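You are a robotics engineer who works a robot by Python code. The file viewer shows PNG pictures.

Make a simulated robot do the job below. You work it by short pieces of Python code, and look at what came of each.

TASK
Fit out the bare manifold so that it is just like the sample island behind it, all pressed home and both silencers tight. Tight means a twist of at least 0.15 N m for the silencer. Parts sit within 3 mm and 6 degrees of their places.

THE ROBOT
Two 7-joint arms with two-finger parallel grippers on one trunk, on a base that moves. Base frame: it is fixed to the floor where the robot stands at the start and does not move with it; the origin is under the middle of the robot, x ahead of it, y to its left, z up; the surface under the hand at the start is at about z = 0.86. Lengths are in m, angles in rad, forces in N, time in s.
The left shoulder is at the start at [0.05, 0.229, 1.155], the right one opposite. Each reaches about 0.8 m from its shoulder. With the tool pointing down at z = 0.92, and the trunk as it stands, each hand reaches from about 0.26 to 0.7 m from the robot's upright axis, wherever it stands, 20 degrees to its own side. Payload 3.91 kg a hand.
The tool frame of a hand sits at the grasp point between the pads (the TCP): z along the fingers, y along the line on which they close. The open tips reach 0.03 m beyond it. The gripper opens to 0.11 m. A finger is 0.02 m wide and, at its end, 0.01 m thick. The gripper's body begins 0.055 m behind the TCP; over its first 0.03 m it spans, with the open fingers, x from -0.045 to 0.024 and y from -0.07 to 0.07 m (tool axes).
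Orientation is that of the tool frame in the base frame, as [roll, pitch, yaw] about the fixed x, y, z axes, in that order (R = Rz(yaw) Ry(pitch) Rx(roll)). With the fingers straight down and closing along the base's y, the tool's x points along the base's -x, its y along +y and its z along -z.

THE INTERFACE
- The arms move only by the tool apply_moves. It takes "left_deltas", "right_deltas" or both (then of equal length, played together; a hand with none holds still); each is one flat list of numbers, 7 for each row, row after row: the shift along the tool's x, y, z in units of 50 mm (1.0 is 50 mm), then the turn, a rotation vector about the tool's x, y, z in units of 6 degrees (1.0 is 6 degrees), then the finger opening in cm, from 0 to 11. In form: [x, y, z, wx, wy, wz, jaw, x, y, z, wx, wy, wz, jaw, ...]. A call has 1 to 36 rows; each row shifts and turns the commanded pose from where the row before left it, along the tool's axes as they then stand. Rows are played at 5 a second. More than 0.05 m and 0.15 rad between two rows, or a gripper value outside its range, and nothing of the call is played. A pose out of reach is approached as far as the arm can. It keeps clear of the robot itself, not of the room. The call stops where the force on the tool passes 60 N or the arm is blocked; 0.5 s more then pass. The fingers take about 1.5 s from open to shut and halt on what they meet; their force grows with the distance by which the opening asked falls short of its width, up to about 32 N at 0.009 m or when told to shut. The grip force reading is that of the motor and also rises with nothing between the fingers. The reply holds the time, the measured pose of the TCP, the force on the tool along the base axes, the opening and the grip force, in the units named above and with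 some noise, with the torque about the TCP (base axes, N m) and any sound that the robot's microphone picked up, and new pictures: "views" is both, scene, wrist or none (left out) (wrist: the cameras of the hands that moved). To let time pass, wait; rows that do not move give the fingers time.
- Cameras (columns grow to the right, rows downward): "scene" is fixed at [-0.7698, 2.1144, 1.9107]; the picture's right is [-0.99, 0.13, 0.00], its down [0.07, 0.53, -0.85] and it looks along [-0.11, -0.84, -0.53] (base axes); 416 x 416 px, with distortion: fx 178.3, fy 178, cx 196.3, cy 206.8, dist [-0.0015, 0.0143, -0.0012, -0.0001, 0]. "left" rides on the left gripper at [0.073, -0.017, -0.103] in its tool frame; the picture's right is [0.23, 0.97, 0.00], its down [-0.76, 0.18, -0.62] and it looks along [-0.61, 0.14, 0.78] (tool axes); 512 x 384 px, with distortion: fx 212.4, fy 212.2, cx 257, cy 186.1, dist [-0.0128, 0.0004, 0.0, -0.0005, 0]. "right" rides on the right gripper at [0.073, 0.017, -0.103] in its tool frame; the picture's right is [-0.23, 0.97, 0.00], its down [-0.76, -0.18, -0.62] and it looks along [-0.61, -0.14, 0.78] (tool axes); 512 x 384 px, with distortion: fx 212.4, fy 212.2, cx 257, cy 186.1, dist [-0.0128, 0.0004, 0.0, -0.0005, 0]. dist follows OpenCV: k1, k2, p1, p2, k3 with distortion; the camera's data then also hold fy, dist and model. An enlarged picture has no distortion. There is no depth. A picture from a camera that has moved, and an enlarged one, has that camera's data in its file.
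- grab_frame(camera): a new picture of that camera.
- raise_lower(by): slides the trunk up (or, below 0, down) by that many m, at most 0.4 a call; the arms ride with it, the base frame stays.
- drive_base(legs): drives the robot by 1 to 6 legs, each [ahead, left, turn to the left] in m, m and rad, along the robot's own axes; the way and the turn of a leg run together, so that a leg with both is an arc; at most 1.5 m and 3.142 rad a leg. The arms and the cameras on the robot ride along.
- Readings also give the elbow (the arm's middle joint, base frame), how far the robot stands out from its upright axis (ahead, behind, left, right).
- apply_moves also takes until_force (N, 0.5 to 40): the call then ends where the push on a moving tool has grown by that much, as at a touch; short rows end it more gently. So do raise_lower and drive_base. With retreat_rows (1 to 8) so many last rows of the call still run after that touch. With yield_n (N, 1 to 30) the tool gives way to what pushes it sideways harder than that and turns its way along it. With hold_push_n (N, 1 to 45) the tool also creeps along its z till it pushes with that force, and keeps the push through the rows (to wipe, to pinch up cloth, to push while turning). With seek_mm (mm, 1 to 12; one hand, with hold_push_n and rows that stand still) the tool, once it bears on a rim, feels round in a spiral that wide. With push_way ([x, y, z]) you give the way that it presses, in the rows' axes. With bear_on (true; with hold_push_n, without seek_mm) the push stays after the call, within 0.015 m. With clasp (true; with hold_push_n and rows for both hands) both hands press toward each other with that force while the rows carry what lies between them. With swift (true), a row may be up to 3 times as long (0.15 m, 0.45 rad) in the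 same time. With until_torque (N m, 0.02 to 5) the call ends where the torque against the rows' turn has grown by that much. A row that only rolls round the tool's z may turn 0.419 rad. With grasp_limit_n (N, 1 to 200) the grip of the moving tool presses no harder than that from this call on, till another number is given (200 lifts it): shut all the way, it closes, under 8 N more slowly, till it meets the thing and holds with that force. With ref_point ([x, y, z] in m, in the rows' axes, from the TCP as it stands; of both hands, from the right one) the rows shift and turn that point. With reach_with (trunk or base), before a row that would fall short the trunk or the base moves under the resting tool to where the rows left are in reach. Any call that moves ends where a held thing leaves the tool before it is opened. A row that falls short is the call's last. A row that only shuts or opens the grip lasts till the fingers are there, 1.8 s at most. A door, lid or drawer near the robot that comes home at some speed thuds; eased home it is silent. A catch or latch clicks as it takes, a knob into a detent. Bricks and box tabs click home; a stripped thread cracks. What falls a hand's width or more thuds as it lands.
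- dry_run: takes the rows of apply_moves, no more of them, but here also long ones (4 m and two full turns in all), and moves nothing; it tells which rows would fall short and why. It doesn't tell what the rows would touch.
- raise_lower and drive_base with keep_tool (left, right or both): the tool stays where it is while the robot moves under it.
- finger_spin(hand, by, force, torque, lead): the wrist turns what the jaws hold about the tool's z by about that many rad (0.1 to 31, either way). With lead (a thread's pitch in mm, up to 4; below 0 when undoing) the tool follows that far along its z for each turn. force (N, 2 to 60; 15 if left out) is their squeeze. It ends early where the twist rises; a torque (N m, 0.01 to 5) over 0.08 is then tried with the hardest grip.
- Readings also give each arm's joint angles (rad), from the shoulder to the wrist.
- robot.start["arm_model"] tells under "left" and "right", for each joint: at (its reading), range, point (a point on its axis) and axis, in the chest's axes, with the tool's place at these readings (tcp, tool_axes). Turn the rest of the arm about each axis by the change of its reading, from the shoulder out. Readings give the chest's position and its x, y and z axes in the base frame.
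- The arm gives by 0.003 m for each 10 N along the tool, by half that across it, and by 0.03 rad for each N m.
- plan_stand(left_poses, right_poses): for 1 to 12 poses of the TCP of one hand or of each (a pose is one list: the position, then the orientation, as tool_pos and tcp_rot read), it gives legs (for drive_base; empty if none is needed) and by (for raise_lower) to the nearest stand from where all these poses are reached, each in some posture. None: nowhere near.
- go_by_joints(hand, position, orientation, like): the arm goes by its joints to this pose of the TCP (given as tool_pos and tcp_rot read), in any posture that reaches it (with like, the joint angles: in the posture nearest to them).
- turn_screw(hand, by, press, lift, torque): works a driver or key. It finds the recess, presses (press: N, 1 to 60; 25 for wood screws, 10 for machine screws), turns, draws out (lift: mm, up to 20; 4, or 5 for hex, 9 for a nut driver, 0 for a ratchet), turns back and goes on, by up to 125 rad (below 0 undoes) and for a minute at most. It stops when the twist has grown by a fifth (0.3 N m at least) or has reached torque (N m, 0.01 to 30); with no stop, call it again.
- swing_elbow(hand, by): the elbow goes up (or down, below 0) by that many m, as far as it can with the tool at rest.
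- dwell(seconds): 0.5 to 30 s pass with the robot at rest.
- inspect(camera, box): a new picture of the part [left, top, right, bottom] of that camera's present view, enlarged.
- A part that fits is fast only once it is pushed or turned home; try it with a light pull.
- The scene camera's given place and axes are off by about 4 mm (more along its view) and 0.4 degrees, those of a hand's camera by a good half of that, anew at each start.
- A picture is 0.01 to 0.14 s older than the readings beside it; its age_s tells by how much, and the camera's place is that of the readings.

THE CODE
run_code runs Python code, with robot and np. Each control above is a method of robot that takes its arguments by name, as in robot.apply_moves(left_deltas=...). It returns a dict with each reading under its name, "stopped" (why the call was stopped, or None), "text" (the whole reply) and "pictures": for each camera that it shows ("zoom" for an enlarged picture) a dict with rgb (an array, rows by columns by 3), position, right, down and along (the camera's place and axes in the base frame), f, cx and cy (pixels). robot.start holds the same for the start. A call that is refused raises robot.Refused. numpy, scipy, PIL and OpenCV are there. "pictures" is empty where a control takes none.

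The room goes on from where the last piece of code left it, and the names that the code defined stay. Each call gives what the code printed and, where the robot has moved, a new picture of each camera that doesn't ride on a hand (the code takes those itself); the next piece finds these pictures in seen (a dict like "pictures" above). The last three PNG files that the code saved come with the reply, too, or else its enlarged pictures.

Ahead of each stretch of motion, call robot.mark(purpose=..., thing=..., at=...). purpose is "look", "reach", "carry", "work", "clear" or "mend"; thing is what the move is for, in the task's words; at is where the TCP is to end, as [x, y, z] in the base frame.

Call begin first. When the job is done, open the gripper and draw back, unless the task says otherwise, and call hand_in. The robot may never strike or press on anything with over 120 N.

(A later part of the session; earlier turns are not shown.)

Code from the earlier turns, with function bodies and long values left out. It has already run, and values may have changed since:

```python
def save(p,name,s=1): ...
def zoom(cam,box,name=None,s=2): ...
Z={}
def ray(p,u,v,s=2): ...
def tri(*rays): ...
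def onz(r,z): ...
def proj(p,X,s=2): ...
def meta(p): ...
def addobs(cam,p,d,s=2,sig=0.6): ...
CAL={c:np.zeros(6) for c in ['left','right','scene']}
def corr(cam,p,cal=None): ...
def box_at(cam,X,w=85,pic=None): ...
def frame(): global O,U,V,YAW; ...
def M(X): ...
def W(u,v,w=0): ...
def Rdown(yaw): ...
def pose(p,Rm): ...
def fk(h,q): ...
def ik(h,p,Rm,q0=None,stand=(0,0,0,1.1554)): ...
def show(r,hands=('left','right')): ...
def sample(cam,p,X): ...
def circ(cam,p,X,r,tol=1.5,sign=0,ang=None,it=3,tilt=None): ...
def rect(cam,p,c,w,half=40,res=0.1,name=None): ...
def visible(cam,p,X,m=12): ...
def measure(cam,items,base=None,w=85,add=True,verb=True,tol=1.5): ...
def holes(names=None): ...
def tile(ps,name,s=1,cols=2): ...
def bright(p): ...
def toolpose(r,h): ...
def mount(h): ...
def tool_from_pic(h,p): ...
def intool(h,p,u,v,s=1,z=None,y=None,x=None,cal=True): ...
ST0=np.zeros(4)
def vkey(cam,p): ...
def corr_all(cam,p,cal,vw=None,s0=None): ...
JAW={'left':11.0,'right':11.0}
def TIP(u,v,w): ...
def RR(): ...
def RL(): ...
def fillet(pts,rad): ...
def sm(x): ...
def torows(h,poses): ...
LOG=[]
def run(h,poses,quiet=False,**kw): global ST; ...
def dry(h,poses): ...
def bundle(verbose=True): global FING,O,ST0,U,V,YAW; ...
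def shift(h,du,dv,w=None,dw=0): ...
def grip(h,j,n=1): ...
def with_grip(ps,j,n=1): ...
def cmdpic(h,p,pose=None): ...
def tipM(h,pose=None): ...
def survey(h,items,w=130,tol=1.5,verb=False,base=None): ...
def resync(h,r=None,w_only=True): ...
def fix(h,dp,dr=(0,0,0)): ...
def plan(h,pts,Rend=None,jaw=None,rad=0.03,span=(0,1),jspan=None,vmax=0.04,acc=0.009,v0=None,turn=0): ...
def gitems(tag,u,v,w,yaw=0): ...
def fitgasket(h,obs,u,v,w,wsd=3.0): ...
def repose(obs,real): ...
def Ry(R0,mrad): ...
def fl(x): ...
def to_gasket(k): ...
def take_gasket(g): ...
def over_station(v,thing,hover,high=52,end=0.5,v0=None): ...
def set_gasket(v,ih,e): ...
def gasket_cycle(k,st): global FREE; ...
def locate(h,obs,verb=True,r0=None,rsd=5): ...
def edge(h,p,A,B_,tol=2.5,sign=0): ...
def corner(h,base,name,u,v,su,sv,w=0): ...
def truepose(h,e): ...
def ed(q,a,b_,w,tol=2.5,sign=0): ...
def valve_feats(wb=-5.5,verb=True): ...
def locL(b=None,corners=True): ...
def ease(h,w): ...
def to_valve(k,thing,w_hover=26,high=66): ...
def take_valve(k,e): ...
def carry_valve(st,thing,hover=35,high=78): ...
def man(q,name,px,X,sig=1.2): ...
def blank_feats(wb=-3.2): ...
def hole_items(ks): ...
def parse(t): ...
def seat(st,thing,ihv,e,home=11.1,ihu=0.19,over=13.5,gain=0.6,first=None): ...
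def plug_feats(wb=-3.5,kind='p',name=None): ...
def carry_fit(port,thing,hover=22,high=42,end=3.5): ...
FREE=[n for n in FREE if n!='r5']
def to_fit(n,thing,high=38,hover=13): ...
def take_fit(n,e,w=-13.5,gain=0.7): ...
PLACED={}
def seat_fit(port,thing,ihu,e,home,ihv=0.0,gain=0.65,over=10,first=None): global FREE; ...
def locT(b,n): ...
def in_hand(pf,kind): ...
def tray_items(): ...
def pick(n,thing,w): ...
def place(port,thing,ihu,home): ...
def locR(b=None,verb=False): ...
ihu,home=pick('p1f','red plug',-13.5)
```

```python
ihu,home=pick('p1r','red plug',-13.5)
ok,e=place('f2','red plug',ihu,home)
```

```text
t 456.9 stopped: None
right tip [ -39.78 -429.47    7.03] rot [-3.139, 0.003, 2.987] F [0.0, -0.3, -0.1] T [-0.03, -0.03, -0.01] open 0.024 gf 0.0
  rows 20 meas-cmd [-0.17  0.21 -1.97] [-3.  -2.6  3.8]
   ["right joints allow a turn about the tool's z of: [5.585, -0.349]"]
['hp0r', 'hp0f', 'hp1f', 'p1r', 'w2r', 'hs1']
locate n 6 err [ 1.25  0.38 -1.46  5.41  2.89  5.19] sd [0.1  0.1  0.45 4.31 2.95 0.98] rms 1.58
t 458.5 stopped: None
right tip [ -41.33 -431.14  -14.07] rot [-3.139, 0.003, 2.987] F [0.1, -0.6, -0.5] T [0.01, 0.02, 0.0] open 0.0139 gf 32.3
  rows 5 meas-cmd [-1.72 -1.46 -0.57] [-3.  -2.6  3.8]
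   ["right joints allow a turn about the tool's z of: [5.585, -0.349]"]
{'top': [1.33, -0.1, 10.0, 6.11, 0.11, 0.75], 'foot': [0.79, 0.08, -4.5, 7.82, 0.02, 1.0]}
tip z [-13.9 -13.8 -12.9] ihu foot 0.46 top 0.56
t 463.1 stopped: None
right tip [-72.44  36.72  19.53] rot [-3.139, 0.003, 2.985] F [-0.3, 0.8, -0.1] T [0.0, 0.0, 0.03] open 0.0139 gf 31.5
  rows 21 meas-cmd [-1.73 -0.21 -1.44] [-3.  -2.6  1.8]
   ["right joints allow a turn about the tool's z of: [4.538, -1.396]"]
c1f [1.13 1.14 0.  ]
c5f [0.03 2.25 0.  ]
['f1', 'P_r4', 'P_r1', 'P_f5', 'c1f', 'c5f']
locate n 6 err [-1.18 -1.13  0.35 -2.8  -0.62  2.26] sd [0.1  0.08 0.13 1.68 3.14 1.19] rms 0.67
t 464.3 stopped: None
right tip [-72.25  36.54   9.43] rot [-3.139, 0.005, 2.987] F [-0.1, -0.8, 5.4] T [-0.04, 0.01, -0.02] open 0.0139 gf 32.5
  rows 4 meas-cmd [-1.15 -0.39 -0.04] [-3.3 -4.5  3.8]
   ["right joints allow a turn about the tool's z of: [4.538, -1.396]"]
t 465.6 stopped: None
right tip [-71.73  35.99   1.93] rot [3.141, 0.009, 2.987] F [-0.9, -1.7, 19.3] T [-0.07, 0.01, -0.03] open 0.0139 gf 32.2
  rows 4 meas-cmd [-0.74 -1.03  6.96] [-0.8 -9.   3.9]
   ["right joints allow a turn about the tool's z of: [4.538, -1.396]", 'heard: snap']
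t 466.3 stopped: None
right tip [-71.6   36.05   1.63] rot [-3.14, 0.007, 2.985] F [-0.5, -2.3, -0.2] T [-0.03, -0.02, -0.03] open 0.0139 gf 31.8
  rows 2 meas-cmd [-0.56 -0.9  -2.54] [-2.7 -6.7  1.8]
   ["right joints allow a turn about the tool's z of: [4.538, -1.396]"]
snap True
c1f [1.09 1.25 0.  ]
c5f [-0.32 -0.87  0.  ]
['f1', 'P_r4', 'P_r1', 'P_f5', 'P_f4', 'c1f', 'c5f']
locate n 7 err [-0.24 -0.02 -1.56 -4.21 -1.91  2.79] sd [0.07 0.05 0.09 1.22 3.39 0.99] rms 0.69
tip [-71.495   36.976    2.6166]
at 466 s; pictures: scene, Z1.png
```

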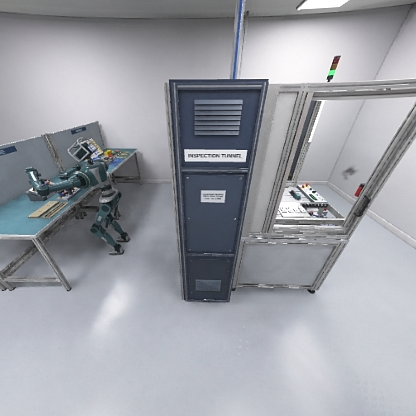

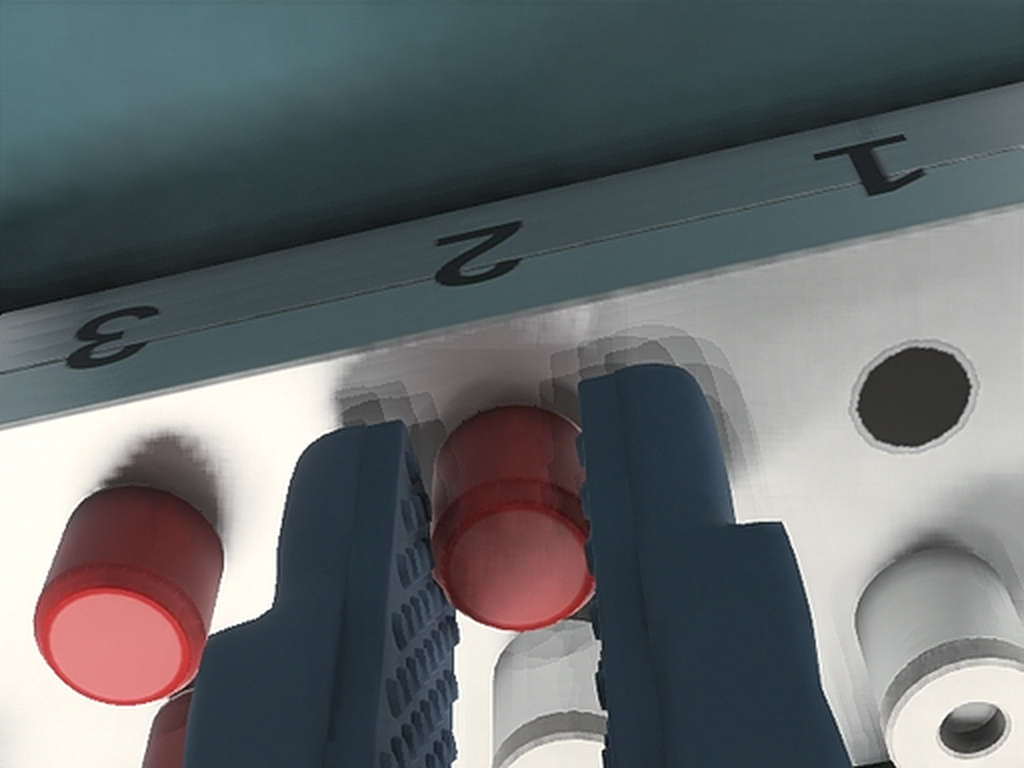

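```python
ihu,home=pick('w2r','white fitting',-11)
b=carry_fit('f1','white fitting',hover=home+16.5,high=home+40,end=home)
e,ob=locR(b,verb=True)
q=cmdpic('right',zoom('right',[230,115,290,160],'Z2.png'))
f=circ('right',q,W(-70.8-e[0],74-e[1],0.1-e[2]),5.0,sign=1,tol=1.0,ang=(120,240)); print('port arc',M(f[0])-[-70.8,74,0],f[1:])
```

```text
t 470.7 stopped: None
right tip [ -40.92 -309.12    9.93] rot [-3.14, 0.005, 2.983] F [0.4, -0.8, 0.9] T [-0.02, -0.03, 0.02] open 0.024 gf 0.1
  rows 18 meas-cmd [-1.31 -0.05 -1.07] [-2.4 -4.7 -0.2]
   ["right joints allow a turn about the tool's z of: [5.236, -0.698]"]
['hp0r', 'hp0f', 'hp1f', 'hp1r', 'hw0r', 'hw1r', 'w2r', 'hw0f', 'hw1f', 'hw2f', 'hs0']
locate n 11 err [ -0.64   0.88  -0.85 -11.23  -3.79   1.33] sd [0.06 0.06 0.07 0.98 1.46 0.38] rms 1.44
t 472.3 stopped: None
right tip [ -40.2  -310.03  -11.07] rot [-3.14, 0.007, 2.985] F [0.0, 0.0, 0.1] T [-0.01, -0.01, 0.02] open 0.0146 gf 32.4
  rows 5 meas-cmd [-0.66 -0.96 -0.07] [-2.7 -6.7  1.8]
   ["right joints allow a turn about the tool's z of: [5.236, -0.698]"]
{'top': [-0.97, 0.12, 11.0, 3.24, 0.07, 0.71], 'foot': [-2.59, 0.07, -7.0, 6.47, 0.09, 0.83]}
tip z [-11.3 -10.8  -9.9] ihu foot -1.55 top -1.26
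t 476.4 stopped: None
right tip [-70.13  73.36  23.93] rot [-3.14, 0.005, 2.985] F [0.1, 1.0, 0.0] T [0.0, 0.0, -0.02] open 0.0146 gf 32.1
  rows 19 meas-cmd [ 0.52 -0.59  0.08] [-2.4 -4.7  1.8]
   ["right joints allow a turn about the tool's z of: [4.538, -1.396]"]
f1 [-0.01  0.54] r6.26 rms0.13 in0.46 BAD
P_r4 [ 0.07 -0.45] r4.17 rms0.11 in0.35 BAD
P_r2 [-0.41 -1.51] r3.01 rms0.10 in0.33 BAD
P_r1 [-1.18  0.4 ] r2.93 rms0.11 in0.46 BAD
P_f5 [ 1.16 -1.28] r2.49 rms0.13 in0.47 BAD
P_f4 [-2.12  1.87] r2.82 rms0.05 in0.75 BAD
c1f [-1.51  0.4   0.  ]
c5f bad
['c1f']
locate n 1 err [ 1.6  -0.27  0.38 -4.96  0.95  1.84] sd [0.73 0.59 1.92 2.99 3.   3.  ] rms 0.30
port arc [-1.346   0.6258 -0.2767] (np.float64(4.980262495847831), 0.06129914027873568, np.float64(1.0))
at 476 s; pictures: scene, Z1.png, Z2.png
```

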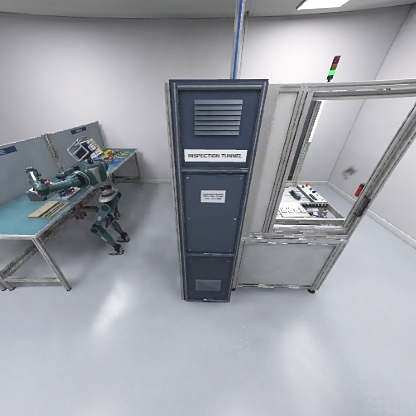

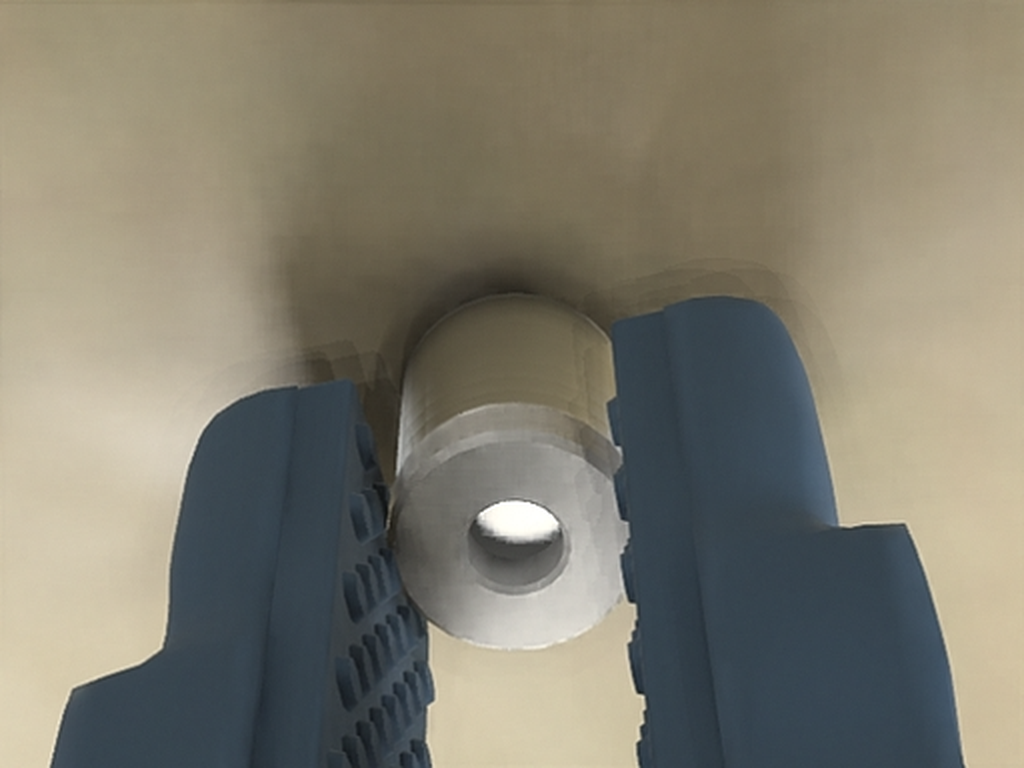

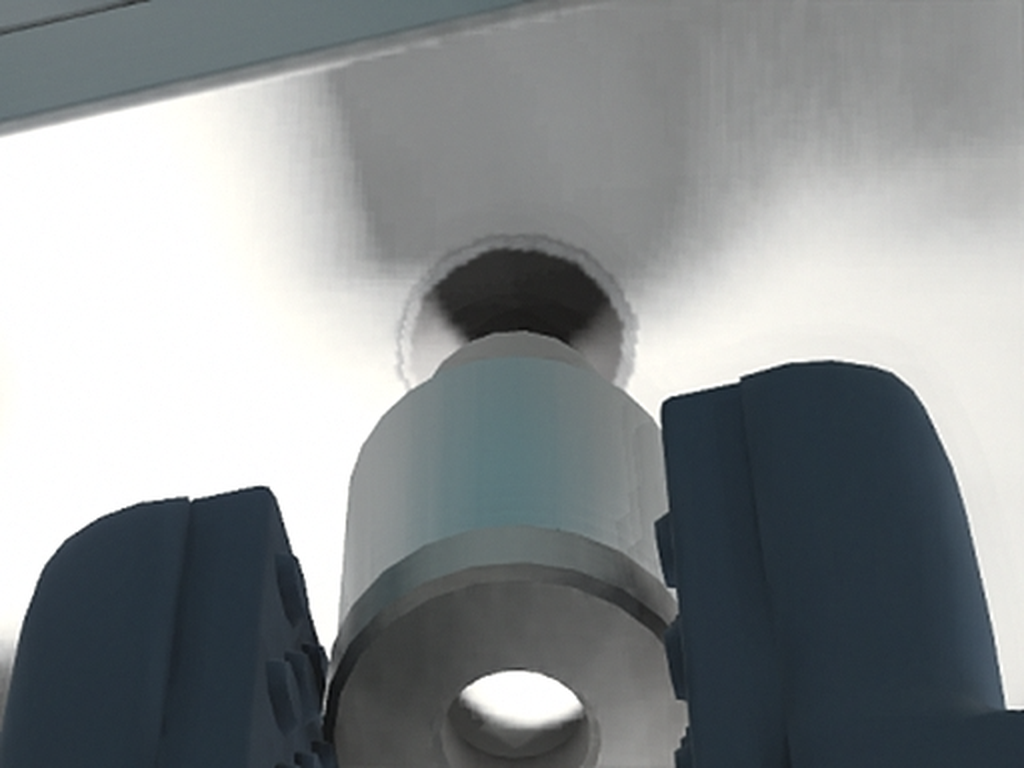

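```python
ok=seat_fit('f1','white fitting',-1.4,np.array([1.2,-0.6,0.7]),home=home,over=9.5,gain=0.7); print('snap',ok)
zoom('right',[195,90,325,188],'Z1.png');
```

```text
t 477.7 stopped: None
right tip [-69.87  73.39  11.63] rot [-3.14, 0.007, 2.985] F [1.0, -0.4, -0.4] T [0.01, -0.04, 0.01] open 0.0146 gf 32.6
  rows 4 meas-cmd [-0.68 -0.56 -0.72] [-2.7 -6.7  1.8]
   ["right joints allow a turn about the tool's z of: [4.538, -1.396]"]
t 478.9 stopped: None
right tip [-69.95  73.78   4.83] rot [3.14, 0.006, 2.987] F [-0.9, -2.5, 16.2] T [-0.05, 0.05, 0.01] open 0.0147 gf 31.9
  rows 4 meas-cmd [-0.73 -0.26  6.98] [ 0.6 -6.2  3.9]
   ["right joints allow a turn about the tool's z of: [4.538, -1.396]", 'heard: snap']
t 479.5 stopped: None
right tip [-69.91  73.67   4.93] rot [-3.139, 0.004, 2.987] F [1.1, 0.6, -5.3] T [0.06, -0.03, 0.05] open 0.0146 gf 32.1
  rows 2 meas-cmd [-0.63 -0.25 -2.12] [-3.2 -3.5  3.8]
   ["right joints allow a turn about the tool's z of: [4.538, -1.396]"]
snap True
at 480 s; pictures: scene, Z1.png
```

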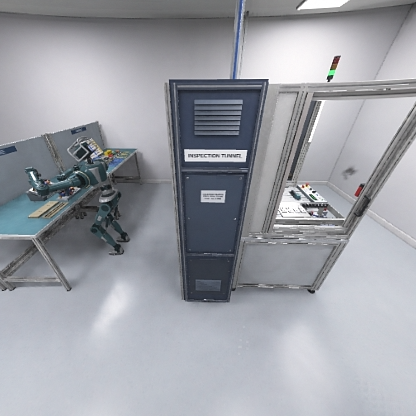

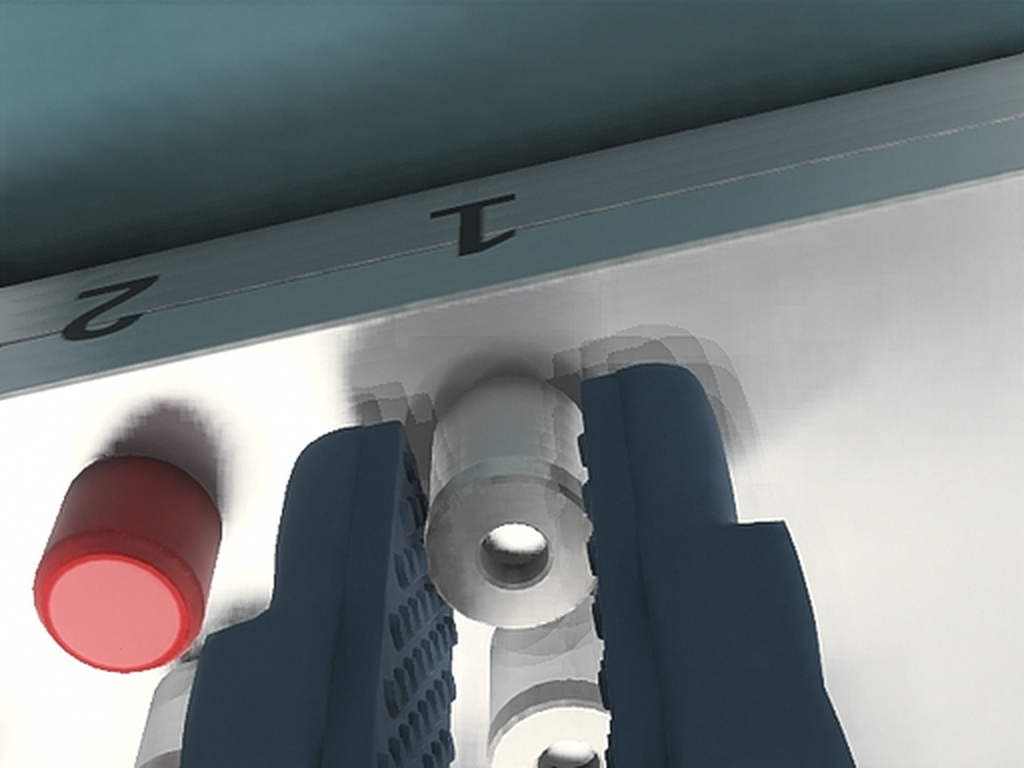

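```python
tgt=TIP(-45,-60,160)
robot.mark(purpose='clear',thing='white fitting',at=fl(tgt))
op=grip('right',2.4); JAW['right']=2.4
ps=plan('right',[shift('right',0,0,90),tgt],RR(),jaw=11.0,rad=0.045,jspan=(0.3,1.0))
r=run('right',op+ps)
b=robot.grab_frame(camera='right')['pictures']['right']; save(b,'R.png',2)
Z['fin']=zoom('right',[190,0,450,195],'Z1.png')
Z['S']=zoom('scene',[54,180,82,208],'Z2.png',2.5)
```

```text
t 483.5 stopped: None
right tip [-46.87 -60.47 159.43] rot [-3.138, -0.003, 2.983] F [-0.4, 0.0, 0.2] T [0.04, 0.01, -0.02] open 0.1077 gf 0.0
  rows 15 meas-cmd [-1.78 -0.36 -0.57] [-3.1  3.5 -0.1]
   ["right joints allow a turn about the tool's z of: [5.411, -1.396]"]
at 484 s; pictures: scene, R.png, Z1.png, Z2.png
```

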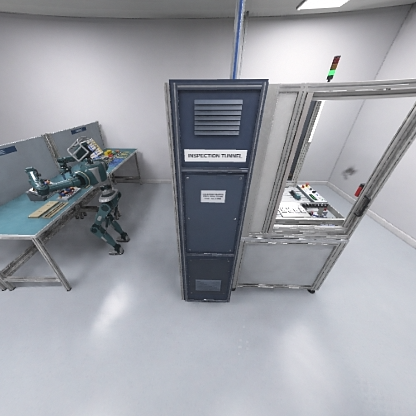

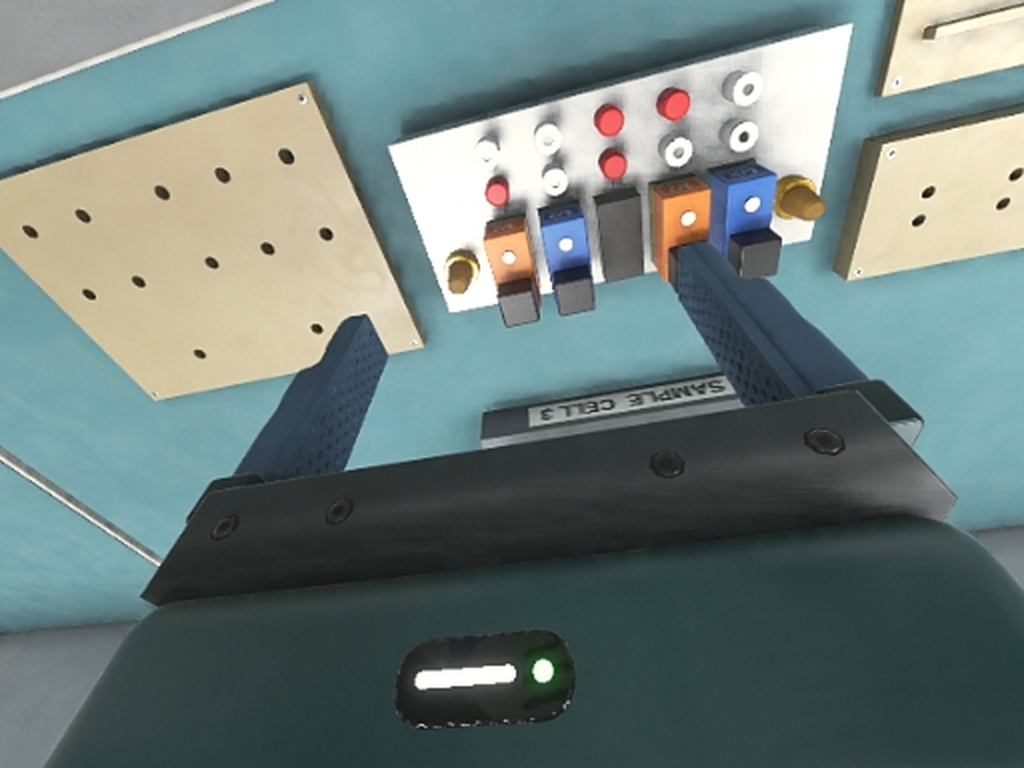

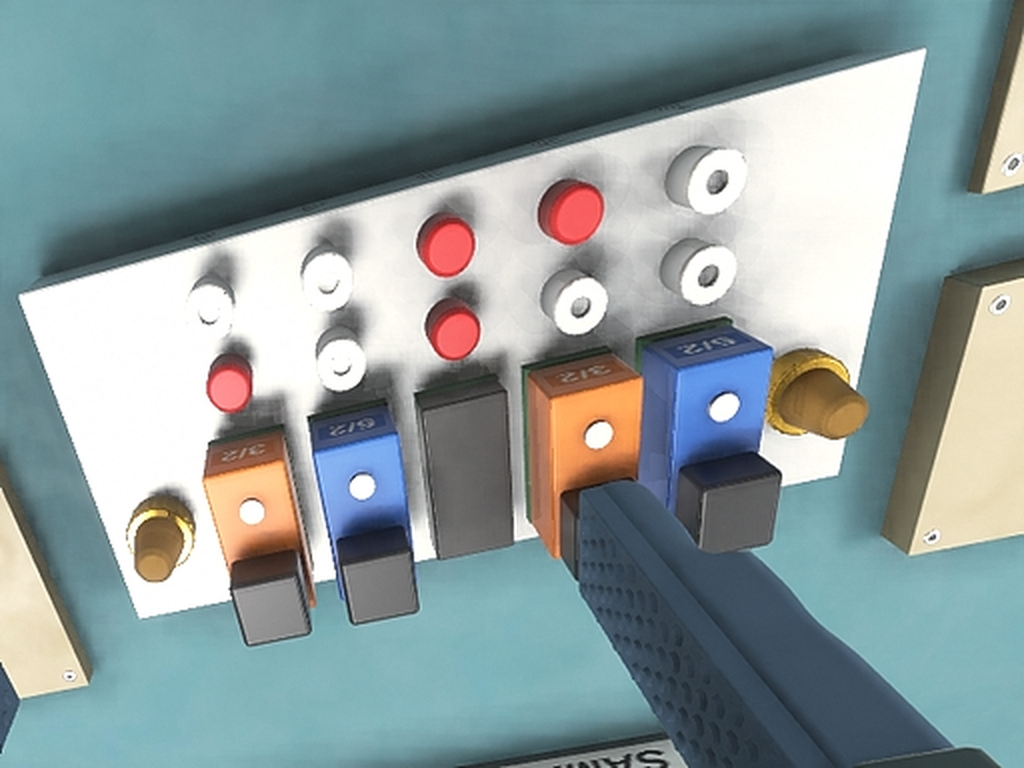

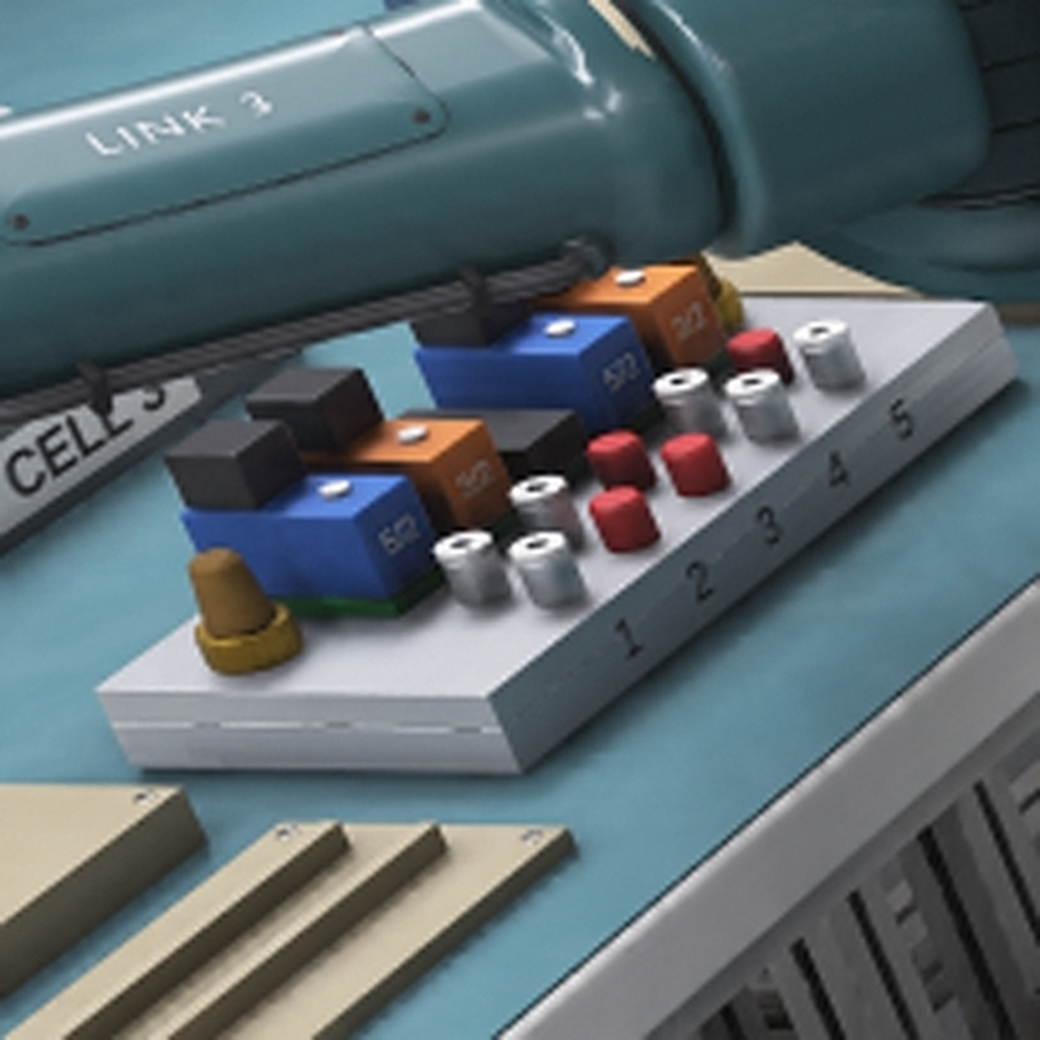

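```python
qs=corr_all('scene',Z['S'],CAL['scene'],None,ST0)
oc=corner('right',b,'c1f',-86.5,134.8,1,-1)+corner('right',b,'c5f',-86.5,-134.8,1,1)+corner('right',b,'c5r',36.4,-134.8,-1,1)
e=locate('right',oc,r0=(-4,2,1),rsd=3); qr=corr('right',cmdpic('right',Z['fin'],truepose('right',e)))
pairs={'c1f':((925,49),(491,696)),'c5f':((21,296),(990,303)),'f1':((716,181),(540,544)),'r1':((708,276),(465,544)),'f2':((573,213),(619,499)),'r2':((580,305),(540,487)),'f3':((446,249),(690,445)),'r3':((453,334),(615,444)),'f4':((328,283),(753,383)),'r4':((341,366),(683,381)),'f5':((208,309),(821,333)),'r5':((228,390),(752,340)),
'btn1':((723,407),(333,487)),'btn2':((597,435),(411,434)),'btn4':((362,486),(559,327)),'btn5':((252,511),(628,277)),'sil1':((847,415),(215,558))}
for k,(a,c_) in pairs.items():
    X,er=tri(ray(qr,*a),ray(qs,*c_,s=2.5)); print(k,np.round(M(X),1),er)
print([l for t in LOG for l in t.split('\n') if l.startswith('heard') and 'snap' not in l], sum('heard: snap' in t for t in LOG))
save(Z['S'],'Z2.png',1)
```

```text
c5f [1.53 0.96 0.  ]
c5r [1.97 0.79 0.  ]
locate n 2 err [-1.16 -0.41 -0.79 -4.02  2.52  0.72] sd [0.59 0.63 1.17 2.91 2.95 2.52] rms 0.25
c1f [-86.9 133.9  -1.3] [0.88, 0.88]
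c5f [ -86.2 -134.8   -1.6] [0.52, 0.52]
f1 [-71.2  72.9  18.3] [0.41, 0.41]
r1 [-47.1  73.1  18.1] [0.54, 0.54]
f2 [-71.5  35.4  14. ] [0.07, 0.07]
r2 [-47.6  36.1  18.4] [0.32, 0.32]
f3 [-71.   -1.6  13.9] [0.42, 0.42]
r3 [-46.8  -1.4  14.1] [0.07, 0.07]
f4 [-70.9 -37.6  17.8] [0.53, 0.53]
r4 [-47.1 -37.9  18.1] [0.75, 0.75]
f5 [-71.8 -74.3  17.6] [0.03, 0.03]
r5 [-46.7 -74.8  14.4] [0.18, 0.18]
btn1 [-13.7  73.2  37.7] [0.14, 0.14]
btn2 [-13.5  36.2  37. ] [0.05, 0.05]
btn4 [-14.2 -37.6  37.6] [0.1, 0.1]
btn5 [-13.9 -74.3  37.5] [0.09, 0.09]
sil1 [ -1.1 112.4  33.9] [0.11, 0.11]
[] 15
at 484 s; pictures: Z2.png
```

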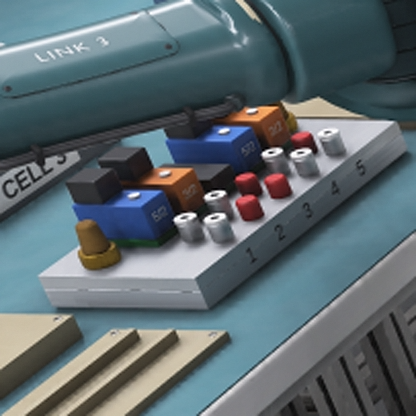

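Request:
hand_in()

```text
Handed in.
```

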